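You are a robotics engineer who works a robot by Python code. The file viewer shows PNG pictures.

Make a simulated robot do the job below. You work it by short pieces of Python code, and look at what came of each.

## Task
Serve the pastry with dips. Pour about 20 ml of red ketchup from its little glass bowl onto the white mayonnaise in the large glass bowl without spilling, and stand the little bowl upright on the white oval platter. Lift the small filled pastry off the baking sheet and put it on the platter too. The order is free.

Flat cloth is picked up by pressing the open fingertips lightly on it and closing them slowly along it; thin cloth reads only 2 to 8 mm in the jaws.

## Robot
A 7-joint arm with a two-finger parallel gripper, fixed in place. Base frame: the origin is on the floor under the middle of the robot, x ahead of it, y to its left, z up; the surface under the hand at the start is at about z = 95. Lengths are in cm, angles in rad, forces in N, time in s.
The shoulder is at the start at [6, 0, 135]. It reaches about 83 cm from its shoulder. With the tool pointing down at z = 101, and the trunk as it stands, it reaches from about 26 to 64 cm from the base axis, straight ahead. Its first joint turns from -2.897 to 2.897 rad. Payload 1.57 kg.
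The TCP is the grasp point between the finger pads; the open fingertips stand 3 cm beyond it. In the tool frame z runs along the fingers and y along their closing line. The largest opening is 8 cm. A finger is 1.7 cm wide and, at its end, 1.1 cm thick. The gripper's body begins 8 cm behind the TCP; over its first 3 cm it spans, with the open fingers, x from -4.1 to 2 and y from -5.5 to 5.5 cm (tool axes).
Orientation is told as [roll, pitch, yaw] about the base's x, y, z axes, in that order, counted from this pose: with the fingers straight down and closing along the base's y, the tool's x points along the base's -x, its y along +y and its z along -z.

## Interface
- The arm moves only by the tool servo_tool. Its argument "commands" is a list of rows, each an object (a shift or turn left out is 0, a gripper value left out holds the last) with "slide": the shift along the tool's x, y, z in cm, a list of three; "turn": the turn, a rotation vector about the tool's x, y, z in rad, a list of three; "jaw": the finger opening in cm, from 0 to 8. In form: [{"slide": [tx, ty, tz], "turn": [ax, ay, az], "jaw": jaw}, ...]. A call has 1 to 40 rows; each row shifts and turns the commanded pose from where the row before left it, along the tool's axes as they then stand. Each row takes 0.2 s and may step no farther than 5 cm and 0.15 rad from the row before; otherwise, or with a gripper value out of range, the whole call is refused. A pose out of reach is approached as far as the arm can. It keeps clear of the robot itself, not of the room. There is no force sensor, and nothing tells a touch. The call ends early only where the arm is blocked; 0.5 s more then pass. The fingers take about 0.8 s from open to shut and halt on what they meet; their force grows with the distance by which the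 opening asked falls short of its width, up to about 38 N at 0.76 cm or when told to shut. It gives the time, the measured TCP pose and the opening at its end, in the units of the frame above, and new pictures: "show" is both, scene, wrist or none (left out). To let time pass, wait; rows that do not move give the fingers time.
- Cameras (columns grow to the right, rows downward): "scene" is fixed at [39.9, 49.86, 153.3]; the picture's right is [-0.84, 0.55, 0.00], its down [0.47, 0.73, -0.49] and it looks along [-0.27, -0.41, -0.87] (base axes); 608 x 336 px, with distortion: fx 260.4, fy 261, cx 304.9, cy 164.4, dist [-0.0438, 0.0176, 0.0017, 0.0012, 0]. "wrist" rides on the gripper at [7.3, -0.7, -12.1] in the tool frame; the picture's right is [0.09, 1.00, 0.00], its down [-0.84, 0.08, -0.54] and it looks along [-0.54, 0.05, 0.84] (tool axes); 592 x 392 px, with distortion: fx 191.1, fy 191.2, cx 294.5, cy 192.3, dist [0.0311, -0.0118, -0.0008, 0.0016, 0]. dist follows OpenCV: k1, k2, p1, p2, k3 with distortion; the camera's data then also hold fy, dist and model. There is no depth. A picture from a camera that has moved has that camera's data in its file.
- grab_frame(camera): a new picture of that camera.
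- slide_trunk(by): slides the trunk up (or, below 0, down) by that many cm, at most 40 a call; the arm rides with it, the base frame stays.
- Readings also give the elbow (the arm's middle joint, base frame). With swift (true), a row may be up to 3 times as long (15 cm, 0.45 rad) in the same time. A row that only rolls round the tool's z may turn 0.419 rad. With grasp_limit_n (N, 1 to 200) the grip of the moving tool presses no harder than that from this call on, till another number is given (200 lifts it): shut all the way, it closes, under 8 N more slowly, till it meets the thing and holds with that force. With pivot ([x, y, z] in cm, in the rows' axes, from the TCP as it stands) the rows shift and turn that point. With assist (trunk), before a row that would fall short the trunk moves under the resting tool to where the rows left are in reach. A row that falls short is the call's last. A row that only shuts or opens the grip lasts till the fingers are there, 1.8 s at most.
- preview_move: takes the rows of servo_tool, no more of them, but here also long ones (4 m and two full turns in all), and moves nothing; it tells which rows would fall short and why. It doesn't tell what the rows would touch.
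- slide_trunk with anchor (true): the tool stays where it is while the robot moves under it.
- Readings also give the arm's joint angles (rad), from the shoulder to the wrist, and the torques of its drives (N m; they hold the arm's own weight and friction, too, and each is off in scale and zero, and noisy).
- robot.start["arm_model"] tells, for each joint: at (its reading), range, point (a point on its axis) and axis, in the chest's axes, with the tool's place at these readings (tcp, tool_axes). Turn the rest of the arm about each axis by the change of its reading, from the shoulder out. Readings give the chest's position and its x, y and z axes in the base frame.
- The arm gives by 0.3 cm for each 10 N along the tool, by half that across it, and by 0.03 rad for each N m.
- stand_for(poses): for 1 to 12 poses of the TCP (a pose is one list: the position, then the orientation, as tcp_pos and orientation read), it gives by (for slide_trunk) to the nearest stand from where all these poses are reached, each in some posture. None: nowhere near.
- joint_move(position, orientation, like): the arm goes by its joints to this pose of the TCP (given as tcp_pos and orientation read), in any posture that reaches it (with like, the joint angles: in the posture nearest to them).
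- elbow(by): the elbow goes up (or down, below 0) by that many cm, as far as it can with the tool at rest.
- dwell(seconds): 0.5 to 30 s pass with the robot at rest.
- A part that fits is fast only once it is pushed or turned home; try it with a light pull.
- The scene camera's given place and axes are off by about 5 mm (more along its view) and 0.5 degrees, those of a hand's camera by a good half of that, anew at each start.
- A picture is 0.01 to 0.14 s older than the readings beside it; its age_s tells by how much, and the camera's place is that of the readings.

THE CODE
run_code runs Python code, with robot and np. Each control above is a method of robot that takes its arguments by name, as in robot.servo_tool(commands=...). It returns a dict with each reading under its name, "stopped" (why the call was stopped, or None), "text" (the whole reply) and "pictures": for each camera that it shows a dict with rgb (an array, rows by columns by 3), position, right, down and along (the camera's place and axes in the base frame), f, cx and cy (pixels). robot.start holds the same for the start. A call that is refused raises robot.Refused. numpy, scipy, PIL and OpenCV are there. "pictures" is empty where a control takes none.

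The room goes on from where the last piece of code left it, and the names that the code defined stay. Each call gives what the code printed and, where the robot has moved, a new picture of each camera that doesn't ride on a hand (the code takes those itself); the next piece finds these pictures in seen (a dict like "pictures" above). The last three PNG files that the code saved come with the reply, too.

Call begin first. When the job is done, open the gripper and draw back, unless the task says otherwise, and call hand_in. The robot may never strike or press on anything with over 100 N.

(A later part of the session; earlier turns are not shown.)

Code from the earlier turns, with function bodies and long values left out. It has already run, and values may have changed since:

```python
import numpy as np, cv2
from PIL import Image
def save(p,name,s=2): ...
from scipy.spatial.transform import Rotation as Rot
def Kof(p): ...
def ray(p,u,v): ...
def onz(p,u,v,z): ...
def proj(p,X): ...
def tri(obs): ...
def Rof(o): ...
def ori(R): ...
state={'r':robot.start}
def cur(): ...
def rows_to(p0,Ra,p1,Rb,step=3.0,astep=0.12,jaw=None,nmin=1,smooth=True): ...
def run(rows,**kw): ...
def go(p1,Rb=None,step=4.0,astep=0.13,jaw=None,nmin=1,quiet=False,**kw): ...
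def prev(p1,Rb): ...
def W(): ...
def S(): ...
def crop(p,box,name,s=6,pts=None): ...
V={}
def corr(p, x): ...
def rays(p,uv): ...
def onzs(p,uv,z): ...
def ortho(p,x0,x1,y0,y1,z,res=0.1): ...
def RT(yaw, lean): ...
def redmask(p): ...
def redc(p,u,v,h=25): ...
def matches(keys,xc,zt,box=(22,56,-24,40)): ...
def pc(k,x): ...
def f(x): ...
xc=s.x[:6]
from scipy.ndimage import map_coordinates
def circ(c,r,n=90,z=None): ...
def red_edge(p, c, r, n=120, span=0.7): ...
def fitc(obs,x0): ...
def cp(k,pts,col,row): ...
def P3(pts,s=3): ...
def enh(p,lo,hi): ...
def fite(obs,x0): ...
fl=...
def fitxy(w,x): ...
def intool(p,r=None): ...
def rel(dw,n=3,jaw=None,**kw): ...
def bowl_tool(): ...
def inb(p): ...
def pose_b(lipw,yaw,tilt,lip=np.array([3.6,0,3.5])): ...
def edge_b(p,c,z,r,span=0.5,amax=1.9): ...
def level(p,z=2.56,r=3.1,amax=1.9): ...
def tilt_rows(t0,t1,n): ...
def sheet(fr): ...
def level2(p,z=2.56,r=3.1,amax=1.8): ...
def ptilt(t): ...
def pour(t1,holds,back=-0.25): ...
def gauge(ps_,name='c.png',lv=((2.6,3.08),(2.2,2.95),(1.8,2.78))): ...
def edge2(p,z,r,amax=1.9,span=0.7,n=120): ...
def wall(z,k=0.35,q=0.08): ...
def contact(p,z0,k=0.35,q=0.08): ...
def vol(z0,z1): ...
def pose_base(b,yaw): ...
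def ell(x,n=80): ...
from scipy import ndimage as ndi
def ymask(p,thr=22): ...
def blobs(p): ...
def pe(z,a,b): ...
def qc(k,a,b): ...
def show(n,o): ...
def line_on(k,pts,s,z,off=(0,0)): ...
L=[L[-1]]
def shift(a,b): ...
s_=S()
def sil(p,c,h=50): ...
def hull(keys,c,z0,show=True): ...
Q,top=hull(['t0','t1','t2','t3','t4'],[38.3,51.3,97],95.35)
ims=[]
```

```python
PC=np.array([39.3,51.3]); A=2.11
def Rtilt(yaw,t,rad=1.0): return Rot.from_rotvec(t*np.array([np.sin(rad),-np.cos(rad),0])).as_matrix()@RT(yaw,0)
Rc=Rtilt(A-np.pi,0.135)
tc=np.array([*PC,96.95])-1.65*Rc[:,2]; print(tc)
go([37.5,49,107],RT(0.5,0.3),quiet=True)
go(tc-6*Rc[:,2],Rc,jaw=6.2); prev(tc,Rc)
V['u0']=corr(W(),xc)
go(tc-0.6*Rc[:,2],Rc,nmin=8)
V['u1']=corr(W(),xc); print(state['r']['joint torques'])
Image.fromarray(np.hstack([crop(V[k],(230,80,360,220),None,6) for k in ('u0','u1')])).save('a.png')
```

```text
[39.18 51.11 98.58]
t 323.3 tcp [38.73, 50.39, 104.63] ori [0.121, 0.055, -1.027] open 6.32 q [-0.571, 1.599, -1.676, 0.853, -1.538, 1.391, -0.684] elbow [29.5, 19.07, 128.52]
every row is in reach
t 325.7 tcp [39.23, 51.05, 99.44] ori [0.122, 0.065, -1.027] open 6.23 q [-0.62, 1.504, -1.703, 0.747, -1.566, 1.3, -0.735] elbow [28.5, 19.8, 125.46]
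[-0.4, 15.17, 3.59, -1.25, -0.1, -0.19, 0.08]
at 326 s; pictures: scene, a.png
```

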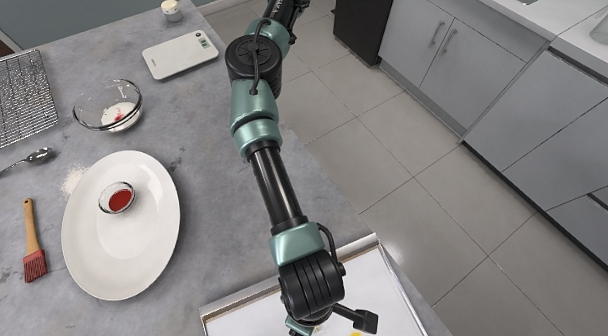

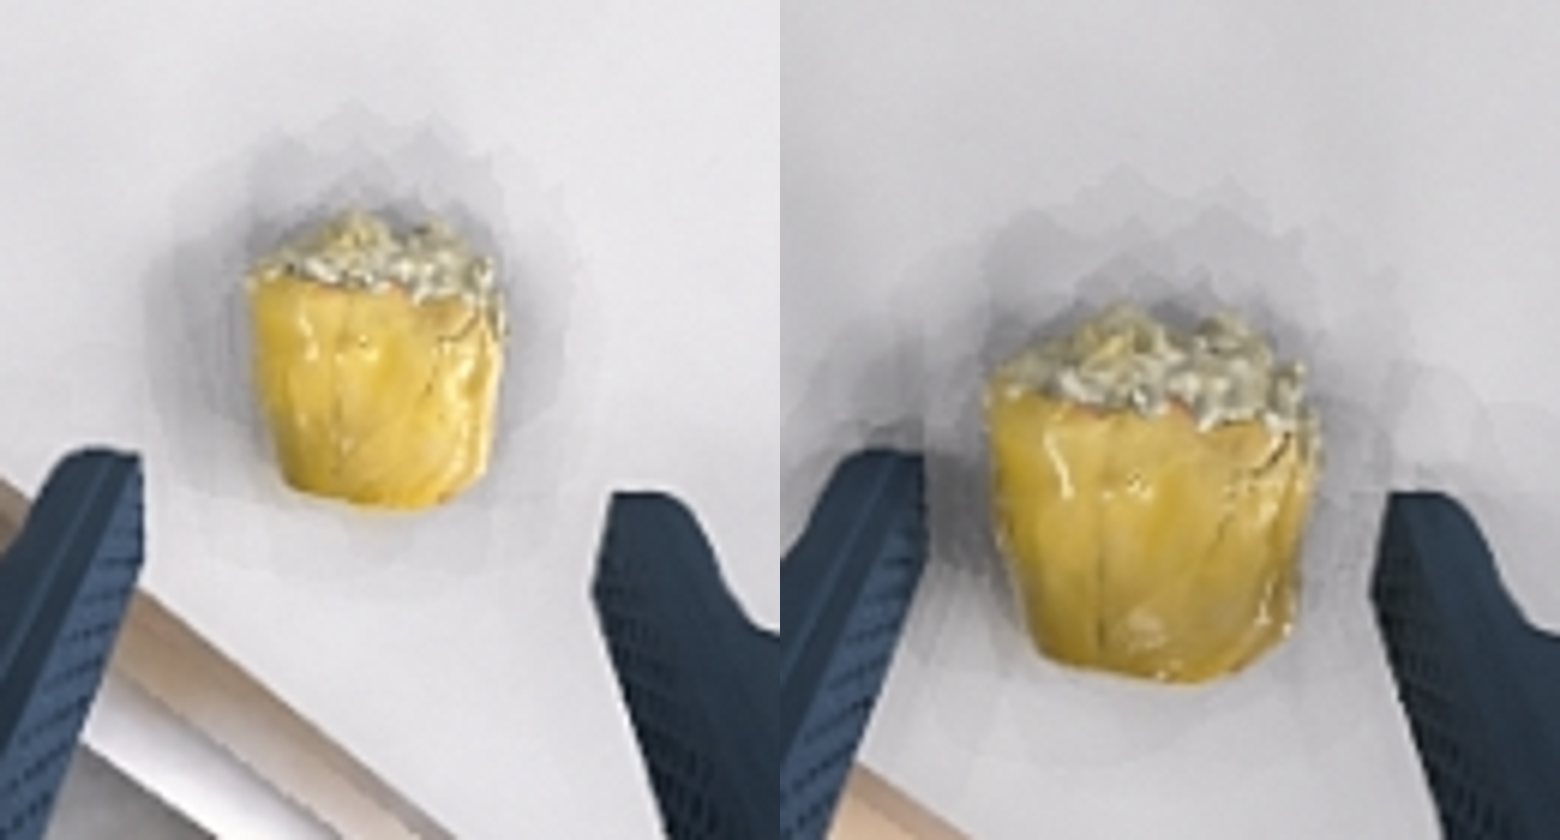

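```python
base=[]
for i in range(5):
    r=rel([0,0,-0.17],1,quiet=True); tq_=r['joint torques']; print(i,r['tcp_pos'],tq_)
    if len(base)>=1 and tq_[1]<np.median(base)-1.0: print('contact'); rel([0,0,0.3],1); break
    base.append(tq_[1])
L=[W()]
for j in (4.6,4.0):
    r=run([{'jaw':j},{}]); print(r['opening'],r['tcp_pos']); L.append(W())
Image.fromarray(np.hstack([crop(p,(235,105,355,225),None,5) for p in L])).save('a.png')
```

```text
0 [39.07, 51.02, 99.18] [0.32, 14.37, 3.36, -0.76, 0.0, -0.33, 0.08]
1 [39.08, 51.0, 99.17] [-0.8, 12.21, 3.4, -1.24, 0.02, -0.15, -0.05]
contact
t 327.0 tcp [39.12, 51.03, 99.17] ori [0.12, 0.063, -1.027] open 6.21 q [-0.627, 1.503, -1.703, 0.737, -1.566, 1.3, -0.738] elbow [28.64, 19.97, 125.38]
4.43 [39.14, 51.02, 99.19]
3.85 [39.14, 51.02, 99.2]
at 329 s; pictures: scene, a.png
```

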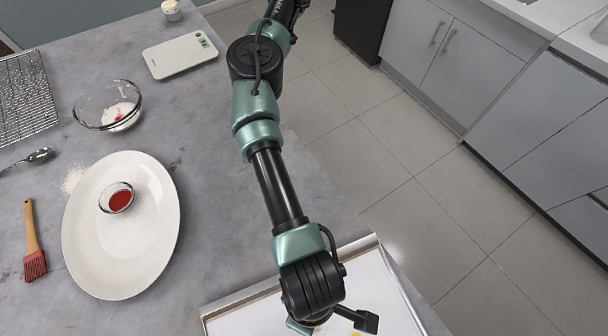

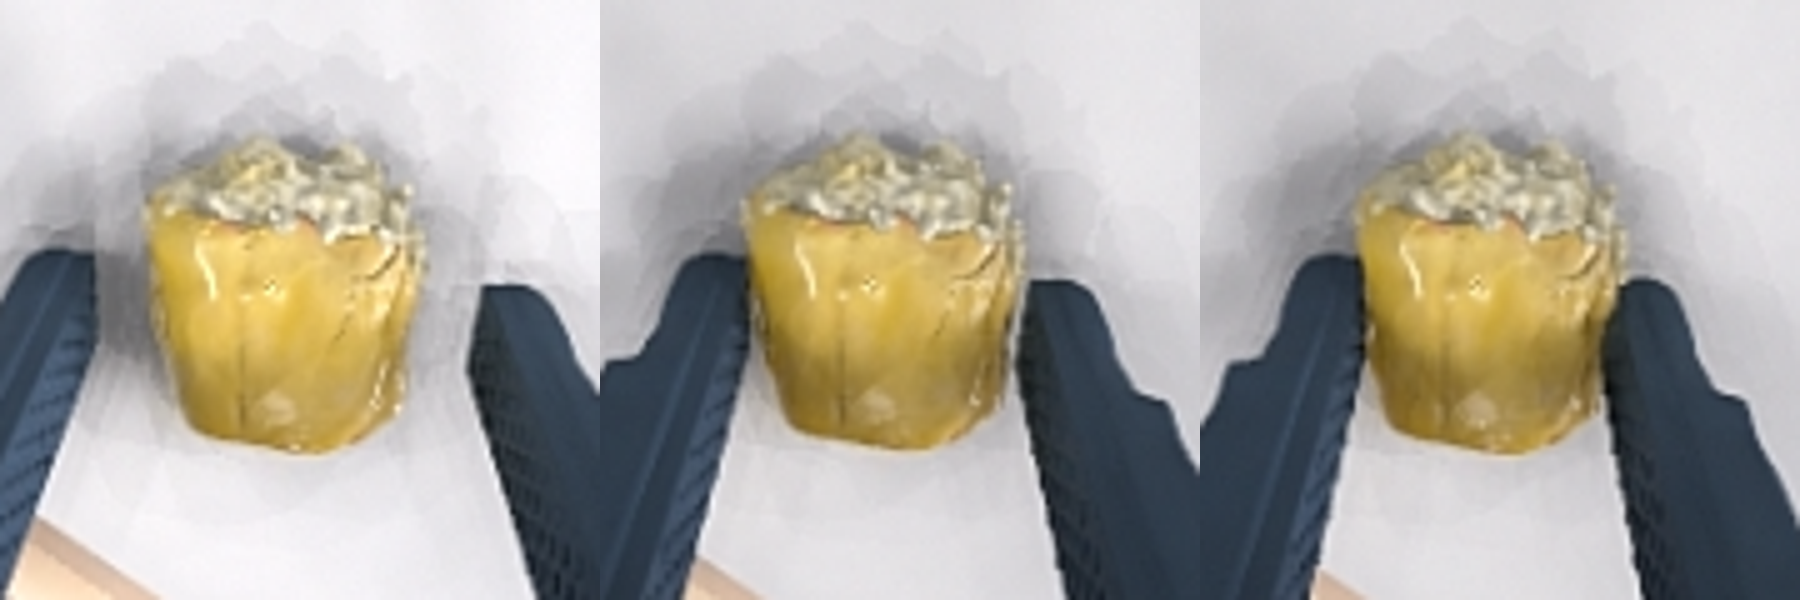

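```python
rel([0,0,0.12],2,quiet=True)
L=[]
p0,Ra=cur()
for i in range(3):
    p,R=cur()
    Rn=R@Rot.from_rotvec([0,0,-0.48]).as_matrix()
    go(p0+np.array([-0.9,0.1,0])*(i+1),Rn,nmin=10)
    w=corr(W(),xc); L.append(w); print(state['r']['joint torques'])
    g=lambda p:cv2.cvtColor(p['rgb'],cv2.COLOR_RGB2HSV)[...,1].astype(float)[135:200,268:322]
Image.fromarray(np.hstack([crop(p,(235,105,355,225),None,5) for p in L])).save('a.png')
```

```text
t 332.3 tcp [38.46, 51.15, 99.34] ori [0.142, -0.005, -0.553] open 3.94 q [-0.616, 1.51, -1.71, 0.785, -1.573, 1.302, -1.175] elbow [28.51, 19.96, 125.6]
[-0.78, 14.54, 4.09, -0.97, 0.01, -0.22, 0.11]
t 334.6 tcp [37.15, 51.29, 99.43] ori [0.127, -0.065, -0.075] open 3.94 q [-0.599, 1.515, -1.716, 0.855, -1.581, 1.295, -1.602] elbow [28.84, 19.13, 125.81]
[-0.66, 14.5, 3.96, -1.17, 0.0, -0.11, 0.0]
t 336.8 tcp [36.29, 51.28, 99.16] ori [0.078, -0.114, 0.401] open 3.94 q [-0.6, 1.517, -1.721, 0.881, -1.581, 1.297, -2.053] elbow [29.21, 19.49, 125.78]
[-0.42, 14.33, 4.3, -1.15, -0.02, -0.05, 0.01]
at 337 s; pictures: scene, a.png
```

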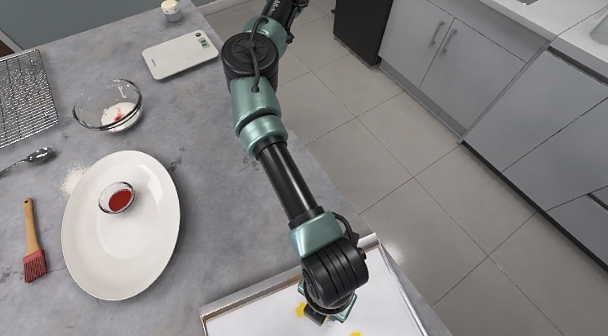

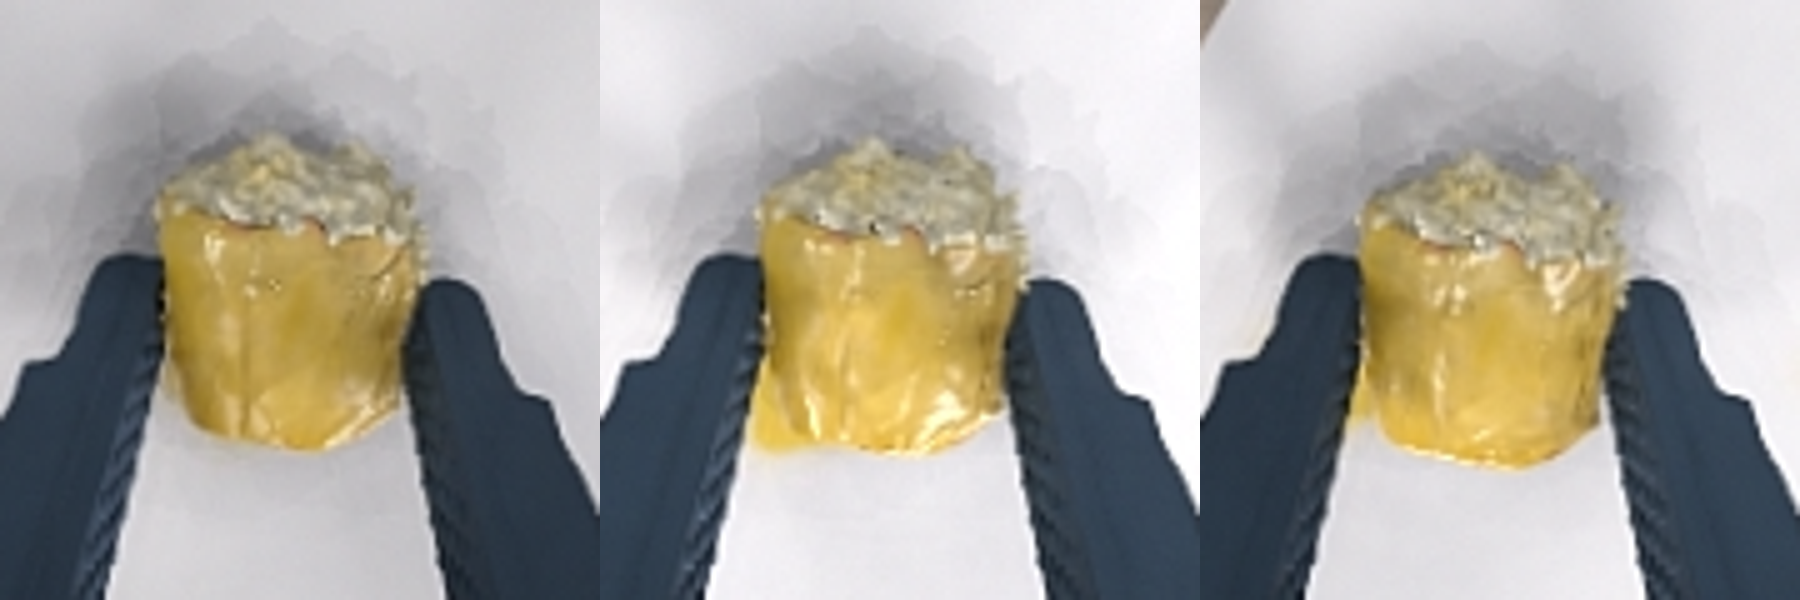

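```python
run([{'jaw':6.4},{}])
p,R=cur(); go(p-5*R[:,2],R,nmin=6); V['v0']=corr(W(),xc)
go([36,51,105],RT(0.4,0.7)); V['v1']=corr(W(),xc)
go([36.5,51.5,108],RT(0.4,0.15),quiet=True); V['v2']=corr(W(),xc)
go([35.5,48.5,107],RT(1.5,0.4)); V['v3']=corr(W(),xc)
go([35.5,48,103.5],RT(1.8,0.7)); V['v4']=corr(W(),xc)
ims=[]
for k in ['v0','v1','v2','v3','v4']:
    u,v=proj(V[k],[36.5,51.5,97])[0].astype(int); print(k,u,v)
    ims.append(crop(V[k],(u-45,v-45,u+45,v+45),None,6))
s_=S(); ims.append(crop(s_,(295,291,340,336),None,12))
Image.fromarray(np.vstack([np.hstack(ims[:3]),np.hstack(ims[3:])])).save('a.png')
```

```text
t 339.2 tcp [35.94, 50.85, 104.09] ori [0.078, -0.114, 0.401] open 6.39 q [-0.555, 1.602, -1.686, 0.974, -1.548, 1.374, -2.014] elbow [30.08, 18.03, 128.64]
t 340.8 tcp [36.03, 50.83, 104.92] ori [0.003, -0.702, 0.401] open 6.39 q [-0.534, 1.737, -1.943, 1.477, -2.094, 1.283, -1.363] elbow [30.45, 17.66, 131.72]
t 345.4 tcp [35.79, 48.41, 106.96] ori [-0.004, -0.397, 1.498] open 6.39 q [-0.223, 1.618, -1.63, 1.435, -1.587, 1.127, -2.967] elbow [34.29, 9.72, 129.22]
t 346.1 tcp [35.68, 48.33, 106.51] ori [0.003, -0.448, 1.538] open 6.39 q [-0.185, 1.604, -1.644, 1.473, -1.587, 1.056, -3.009] elbow [34.91, 8.26, 128.55]
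v0 290 145
v1 300 98
v2 293 120
v3 289 128
v4 288 127
at 346 s; pictures: scene, a.png
```

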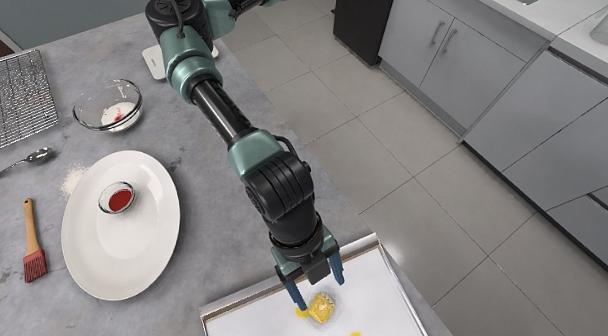

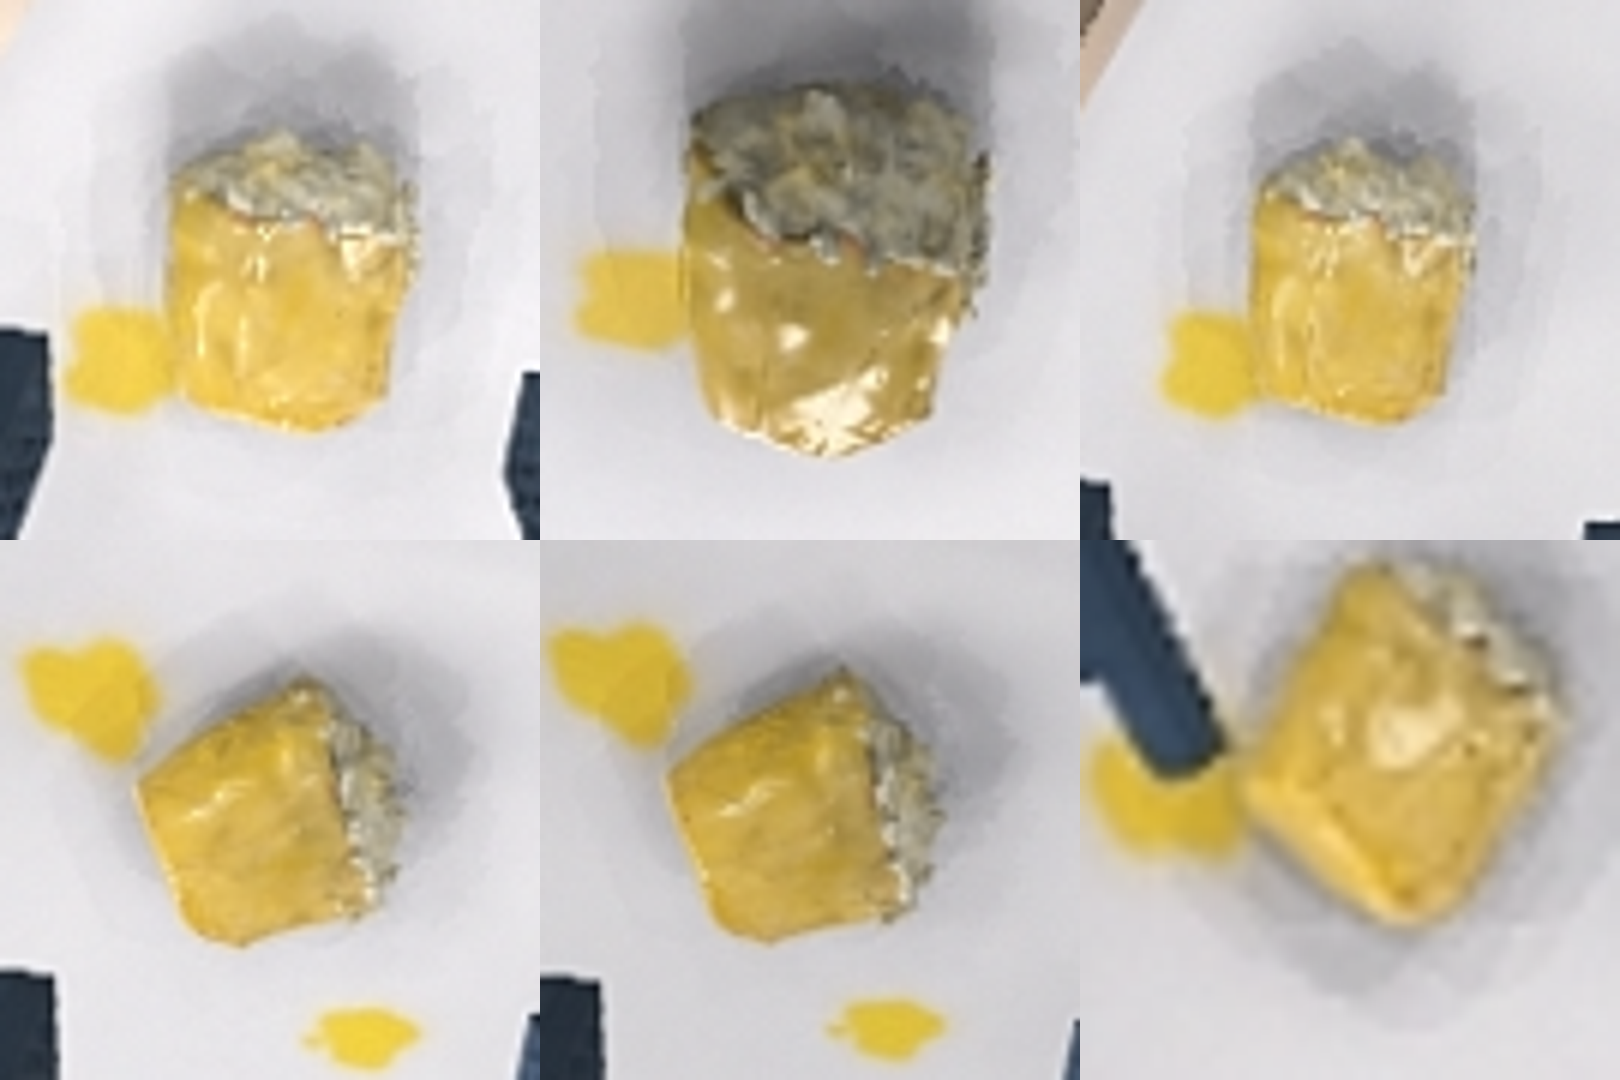

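```python
def vc(k,a,b):
    i=['v0','v1','v2','v3','v4'].index(k); u,v=proj(V[k],[36.5,51.5,97])[0].astype(int)
    return (V[k],(a-540*(i%3)+.5)/6-.5+u-45,(b-540*(i//3)+.5)/6-.5+v-45)
O=np.array([36.5,51.5]); dy=np.array([np.cos(.4),np.sin(.4)]); dc=np.array([-dy[1],dy[0]])
def show(n,o):
    X,e=tri(o); d=X[:2]-O; print(n,X,'fwd',round(d@dy,2),'left',round(d@dc,2),e)
show('red spot',[vc('v0',315,222),vc('v1',853,243),vc('v2',1378,220),vc('v3',345,832)])
show('base R',[vc('v0',178,402),vc('v1',715,420),vc('v2',1257,390),vc('v3',136,783)])
show('top R',[vc('v0',172,185),vc('v1',692,125),vc('v2',1258,190),vc('v3',302,678)])
show('base top',[vc('v0',305,432),vc('v1',830,458),vc('v2',1390,425),vc('v3',195,932)])
ims=[]
for k in ['v0','v2','v3']:
    im,_=ortho(V[k],32,41,47,56,97.2,0.02)
    for i in range(1,9): cv2.line(im,(i*50,0),(i*50,449),(0,120,255),1); cv2.line(im,(0,i*50),(449,i*50),(0,120,255),1)
    ims.append(im[:450,:450])
Image.fromarray(np.hstack(ims)).save('a.png')
Rs=RT(0.4,0.72)
go([34,49.5,106],RT(0.5,0.6),quiet=True)
ts=np.array([*O,97.1])-1.8*Rs[:,2]
go(ts-5*Rs[:,2],Rs,jaw=6.0); V['v5']=corr(W(),xc)
pts=[[*(O+a*dy+b*dc),z] for a in (-2,0,2) for b in (-2,0,2) for z in (97.1,)]
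crop(V['v5'],(230,90,360,220),'b.png',7,proj(V['v5'],pts))
```

```text
red spot [35.17 51.38 97.59] fwd -1.27 left 0.41 [0.07, 0.01, 0.07, 0.01]
base R [39.14 50.83 97.68] fwd 2.17 left -1.65 [0.03, 0.39, 0.09, 0.38]
top R [36.17 49.33 95.94] fwd -1.15 left -1.87 [0.09, 0.12, 0.13, 0.11]
base top [38.12 52.94 98.67] fwd 2.06 left 0.7 [0.12, 0.18, 0.25, 0.09]
t 349.9 tcp [32.39, 49.75, 102.29] ori [-0.003, -0.722, 0.402] open 5.96 q [-0.538, 1.621, -1.895, 1.576, -2.246, 1.41, -1.264] elbow [30.29, 17.99, 128.42]
at 350 s; pictures: scene, a.png, b.png
```

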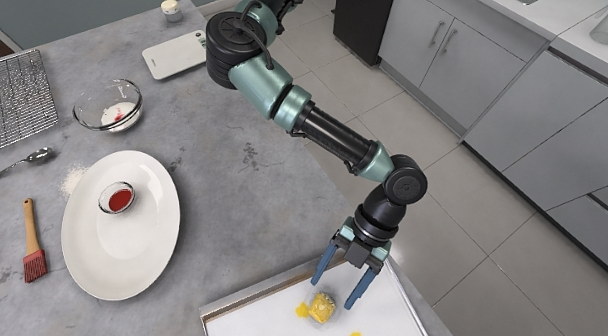

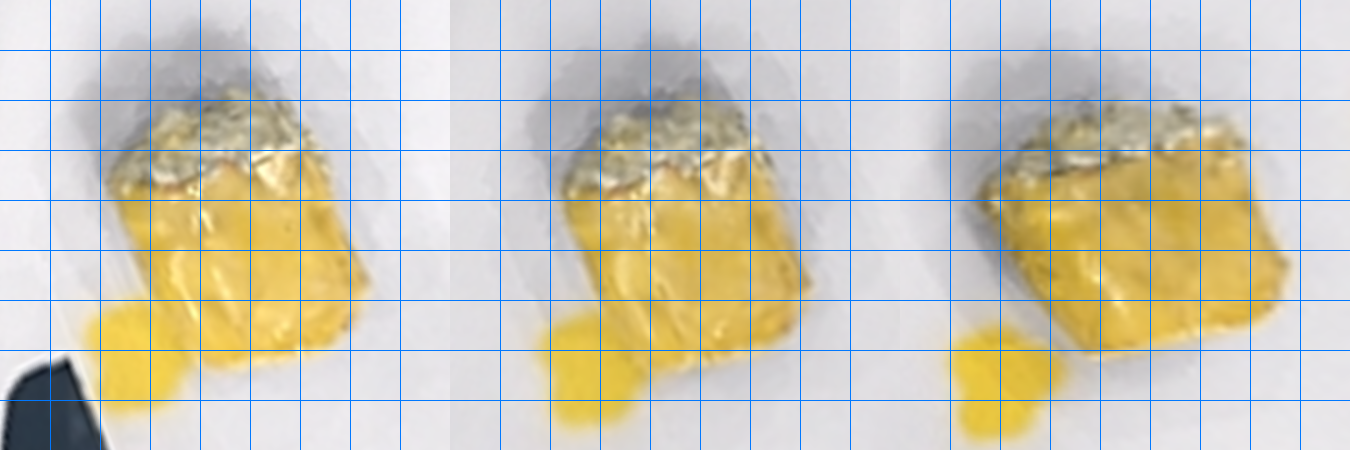

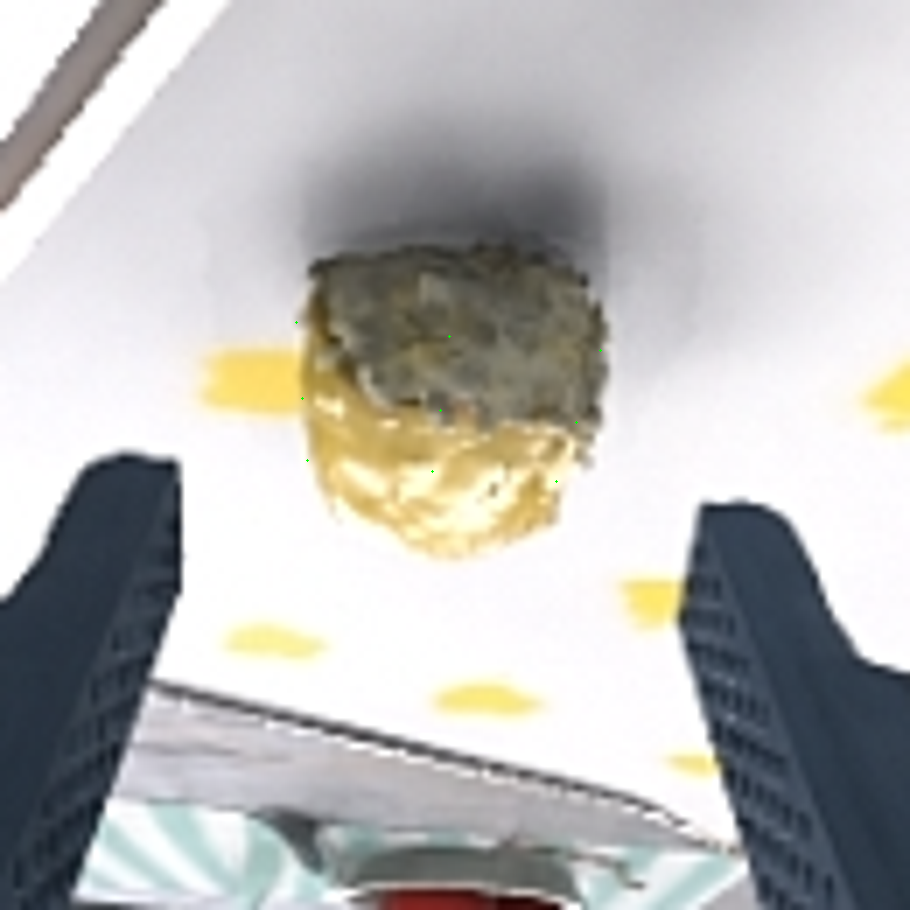

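```python
COM=np.array([*(O+0.35*dy+0.12*dc),96.9]); ts=COM-1.45*Rs[:,2]; print(ts)
go(ts+np.array([0,0,1.2])-0.5*Rs[:,2],Rs,nmin=8); print(state['r']['joint torques'])
go(ts+np.array([0,0,0.6]),Rs,nmin=3); print(state['r']['joint torques'])
for i in range(2):
    r=rel([0,0,-0.3],2); print(r['joint torques'])
w=corr(W(),xc); crop(w,(230,100,360,220),'a.png',7,proj(w,[COM]))
```

```text
[35.9  51.37 97.99]
t 351.7 tcp [35.63, 51.16, 99.45] ori [-0.004, -0.722, 0.404] open 5.96 q [-0.559, 1.569, -1.932, 1.421, -2.271, 1.304, -1.335] elbow [30.06, 18.27, 126.8]
[-0.05, 12.73, 5.06, -1.31, -0.5, 0.05, 0.01]
t 352.8 tcp [35.78, 51.48, 98.8] ori [0.007, -0.717, 0.398] open 5.96 q [-0.565, 1.552, -1.937, 1.393, -2.278, 1.281, -1.337] elbow [29.72, 18.41, 126.2]
[-0.37, 12.62, 5.05, -1.3, -0.59, 0.09, 0.05]
t 353.6 tcp [35.73, 51.5, 98.5] ori [0.007, -0.717, 0.398] open 5.96 q [-0.567, 1.546, -1.941, 1.389, -2.281, 1.278, -1.333] elbow [29.86, 18.52, 125.96]
[-0.5, 12.29, 4.97, -1.29, -0.62, 0.08, 0.03]
t 354.2 tcp [35.61, 51.49, 98.34] ori [0.005, -0.719, 0.401] open 5.96 q [-0.571, 1.543, -1.944, 1.382, -2.286, 1.276, -1.333] elbow [29.72, 18.52, 126.08]
[-0.9, 10.47, 4.38, -1.33, -0.17, -0.13, 0.06]
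at 354 s; pictures: scene, a.png
```

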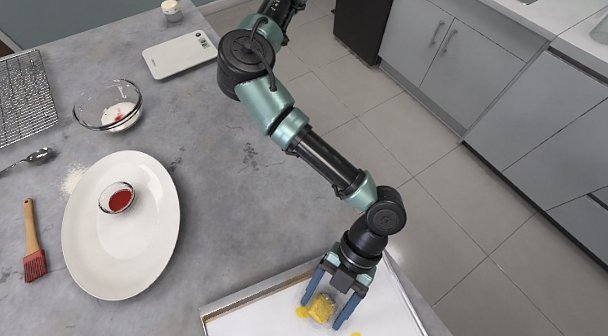

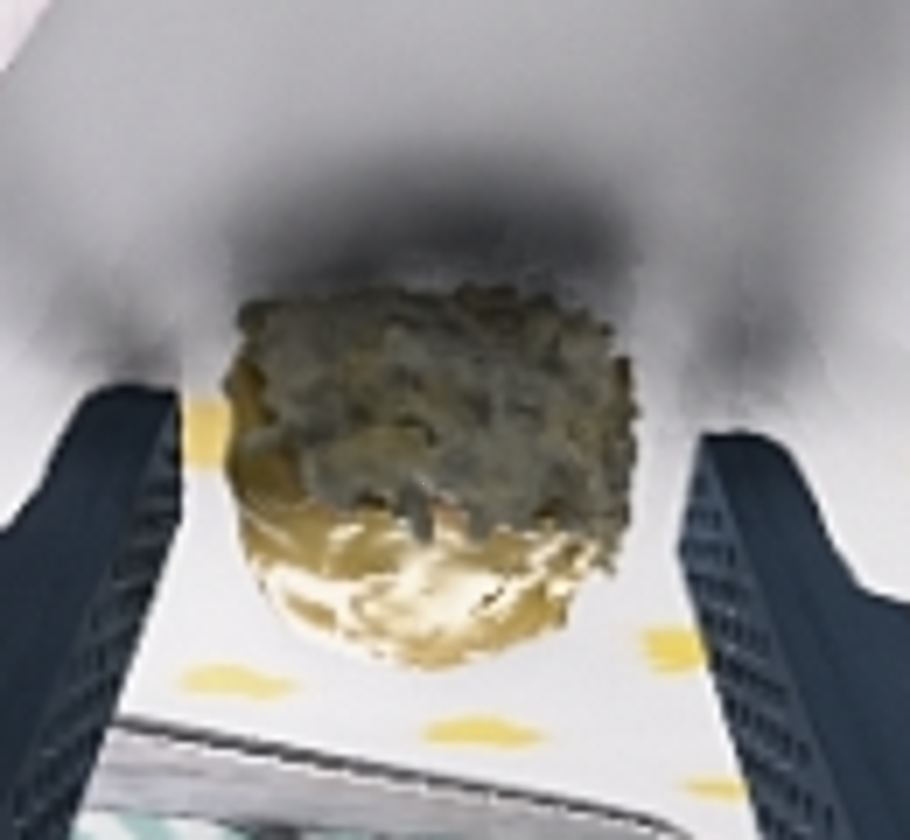

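```python
r=rel([*(-0.15*dy-0.08*dc),0.25],2); print(r['joint torques'])
L=[]
for j in (3.6,3.0):
    r=run([{'jaw':j},{}]); print(r['opening'],r['tcp_pos']); L.append(W())
rg3=state['r']
rel([0,0,1.0],8); L.append(W())
state['r']=robot.dwell(seconds=3); L.append(W())
Image.fromarray(np.vstack([np.hstack([crop(p,(235,110,355,225),None,6) for p in L[:2]]),np.hstack([crop(p,(235,110,355,225),None,6) for p in L[2:]])])).save('a.png')
print(shift(L[1],L[2]),shift(L[1],L[3]))
```

```text
t 354.8 tcp [35.59, 51.46, 98.33] ori [0.002, -0.719, 0.401] open 5.98 q [-0.567, 1.546, -1.944, 1.391, -2.285, 1.279, -1.332] elbow [29.82, 18.77, 125.99]
[0.16, 12.35, 4.85, -0.82, -0.28, 0.12, 0.16]
3.59 [35.56, 51.43, 98.32]
3.0 [35.56, 51.42, 98.34]
t 359.6 tcp [35.57, 51.45, 99.42] ori [0.003, -0.719, 0.401] open 2.97 q [-0.56, 1.566, -1.934, 1.408, -2.269, 1.292, -1.339] elbow [29.62, 18.19, 126.65]
(0, -1, 0.95) (0, -1, 0.93)
at 363 s; pictures: scene, a.png
```

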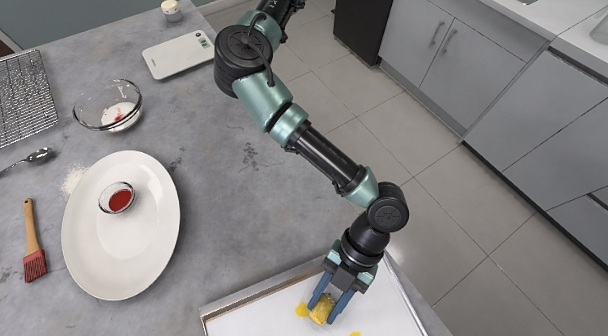

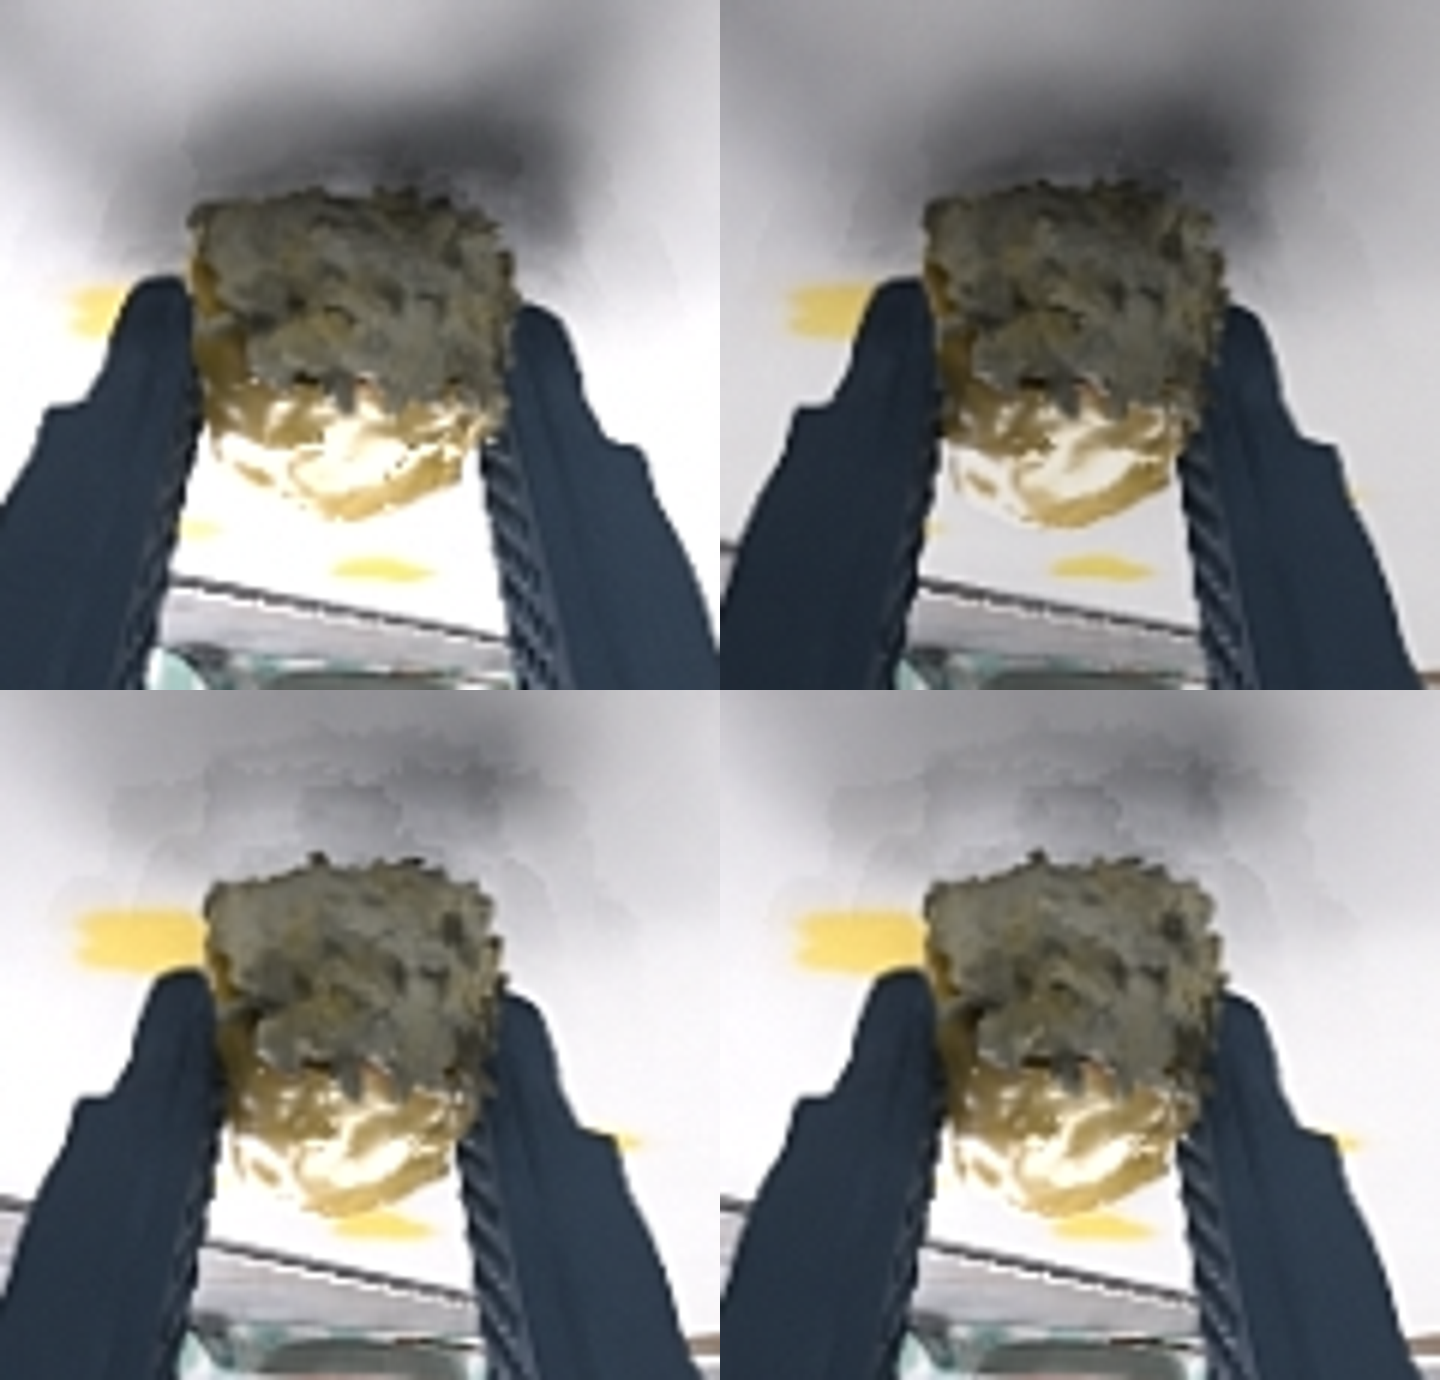

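```python
ref=L[3]
rel([0,0,3.3],8); w1_=W(); print(shift(ref,w1_))
tgt=np.array([62.3,17.2,102.7]); Rt=RT(0.35,0.72)
p0,Ra=cur(); rows=rows_to(p0,Ra,tgt,Rt,5,0.15,smooth=False)
rows+=[{'turn':[0,0,np.pi/8]}]*8+[{'turn':[0,-0.11,0]}]*2+[{'slide':[-2,0,2]}]
print(robot.preview_move(commands=rows)['text'])
if max(abs(v) for v in shift(ref,w1_)[:2])<=1:
    go(tgt,Rt,nmin=30); w2_=corr(W(),xc); print(shift(ref,w2_)); save(w2_,'a.png',2)
```

```text
t 364.5 tcp [35.68, 51.45, 102.82] ori [0.003, -0.717, 0.402] open 2.97 q [-0.541, 1.625, -1.894, 1.447, -2.217, 1.326, -1.368] elbow [30.18, 17.85, 128.74]
(0, 0, 0.99)
every row is in reach
t 370.9 tcp [62.17, 17.01, 102.57] ori [0.007, -0.719, 0.345] open 2.97 q [0.464, 1.799, -2.044, 1.677, -2.162, 0.682, -1.852] elbow [33.69, -10.84, 132.86]
(0, 0, 0.87)
at 371 s; pictures: scene, a.png
```

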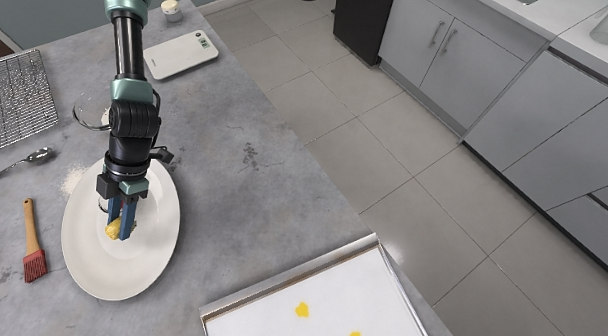

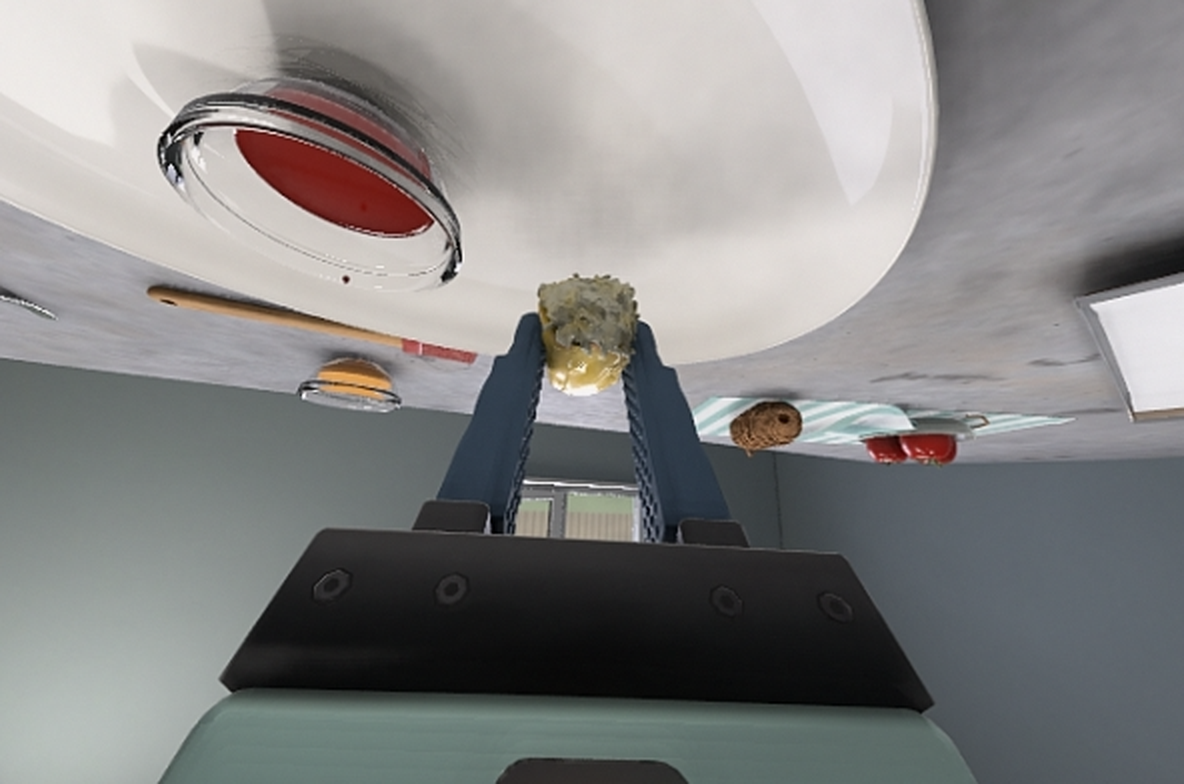

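```python
rel([0,0,-0.7],3,quiet=True)
LW=[];LS=[]
for i in range(4):
    p,R=cur(); go(p,R@Rot.from_rotvec([0,0,np.pi/4]).as_matrix(),nmin=10)
    w=W(); s_=S(); LW.append(crop(w,(245,115,345,215),None,4)); LS.append(crop(s_,(95,205,145,255),None,8)); print(shift(ref,w))
Image.fromarray(np.vstack([np.hstack(LW),np.hstack(LS)])).save('a.png')
```

```text
t 374.1 tcp [62.17, 17.18, 101.89] ori [0.561, -0.48, -0.586] open 2.97 q [0.536, 1.592, -1.857, 1.672, -2.251, 0.85, -1.218] elbow [33.49, -12.73, 127.19]
(0, 0, 0.67)
t 376.5 tcp [62.12, 17.06, 101.85] ori [0.723, 0.006, -1.223] open 2.97 q [0.578, 1.395, -1.681, 1.672, -2.334, 0.995, -0.606] elbow [32.46, -13.52, 121.55]
(-4, 10, 0.76)
t 378.9 tcp [62.13, 17.11, 101.98] ori [0.553, 0.49, -1.867] open 2.97 q [0.583, 1.196, -1.499, 1.677, -2.431, 1.136, 0.014] elbow [30.95, -13.06, 116.49]
(-4, 10, 0.67)
t 381.3 tcp [62.17, 17.13, 101.87] ori [-0.002, 0.717, -2.798] open 2.97 q [0.539, 1.007, -1.304, 1.669, -2.546, 1.262, 0.637] elbow [29.53, -10.35, 112.29]
(-4, 10, 0.59)
at 381 s; pictures: scene, a.png
```

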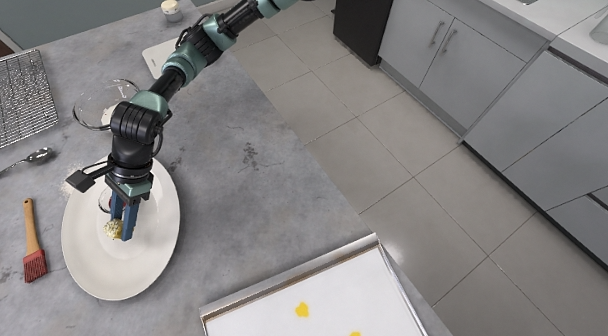

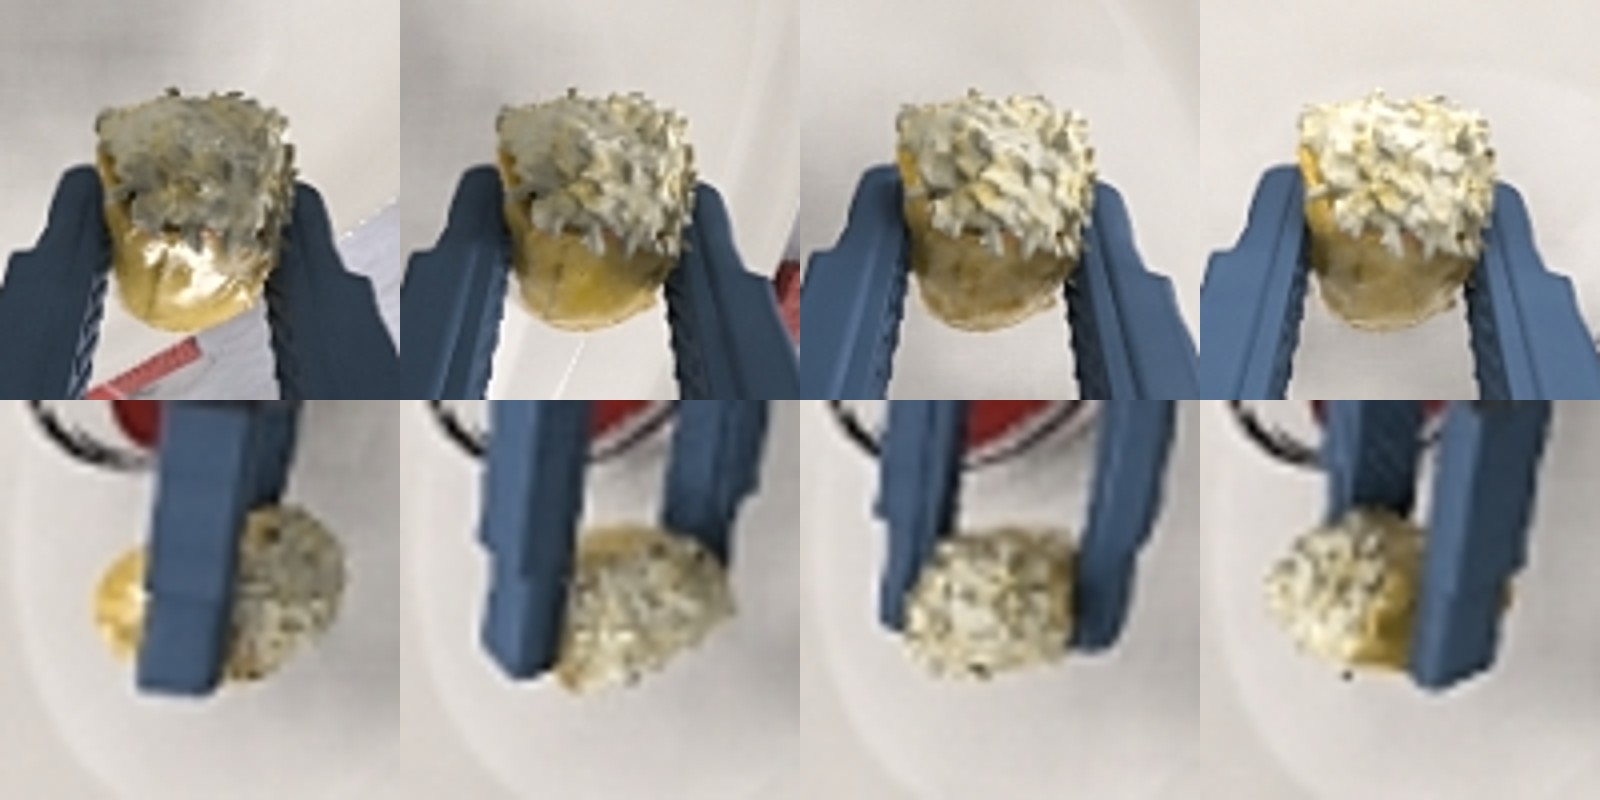

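```python
rel([0,0,1.0],3,quiet=True)
r=robot.elbow(by=12); state['r']=r; print(r['text'])
Rf=RT(0.1-np.pi,-1.03); print(Rf[:,2],Rf[:,0])
prev([62.2,17.3,99.0],Rf)
go([62.2,17.3,101.3],Rf,nmin=12)
w=corr(W(),xc); s_=S()
crop(w,(170,40,420,280),'a.png',4,proj(w,ell(fl))); crop(s_,(70,150,190,270),'b.png',8)
```

```text
time: 383.7
tcp_pos: [62.15, 17.08, 102.8]
orientation: [-0.007, 0.725, -2.802]
opening: 2.97
joint angles: [0.572, 1.449, -1.71, 1.682, -2.304, 0.974, 1.005]
joint torques: [-0.05, 10.69, 6.18, -0.06, -0.51, -0.6, -0.04]
elbow: [32.73, -13.6, 123.58]
trunk travel left (down, up): [-65.0, 34.0]
chest position: [0.03, -0.01, 127.81]
chest axes: [[1.0, 0.0, -0.0001], [0.0, 1.0, 0.0], [0.0001, 0.0, 1.0]]
[ 0.85  0.09 -0.51] [0.51 0.05 0.86]
every row is in reach
t 386.6 tcp [62.32, 17.35, 101.39] ori [0.012, 1.025, -3.029] open 2.97 q [0.476, 1.492, -1.95, 1.775, -2.855, 1.119, 1.721] elbow [33.42, -11.14, 123.76]
at 387 s; pictures: scene, a.png, b.png
```

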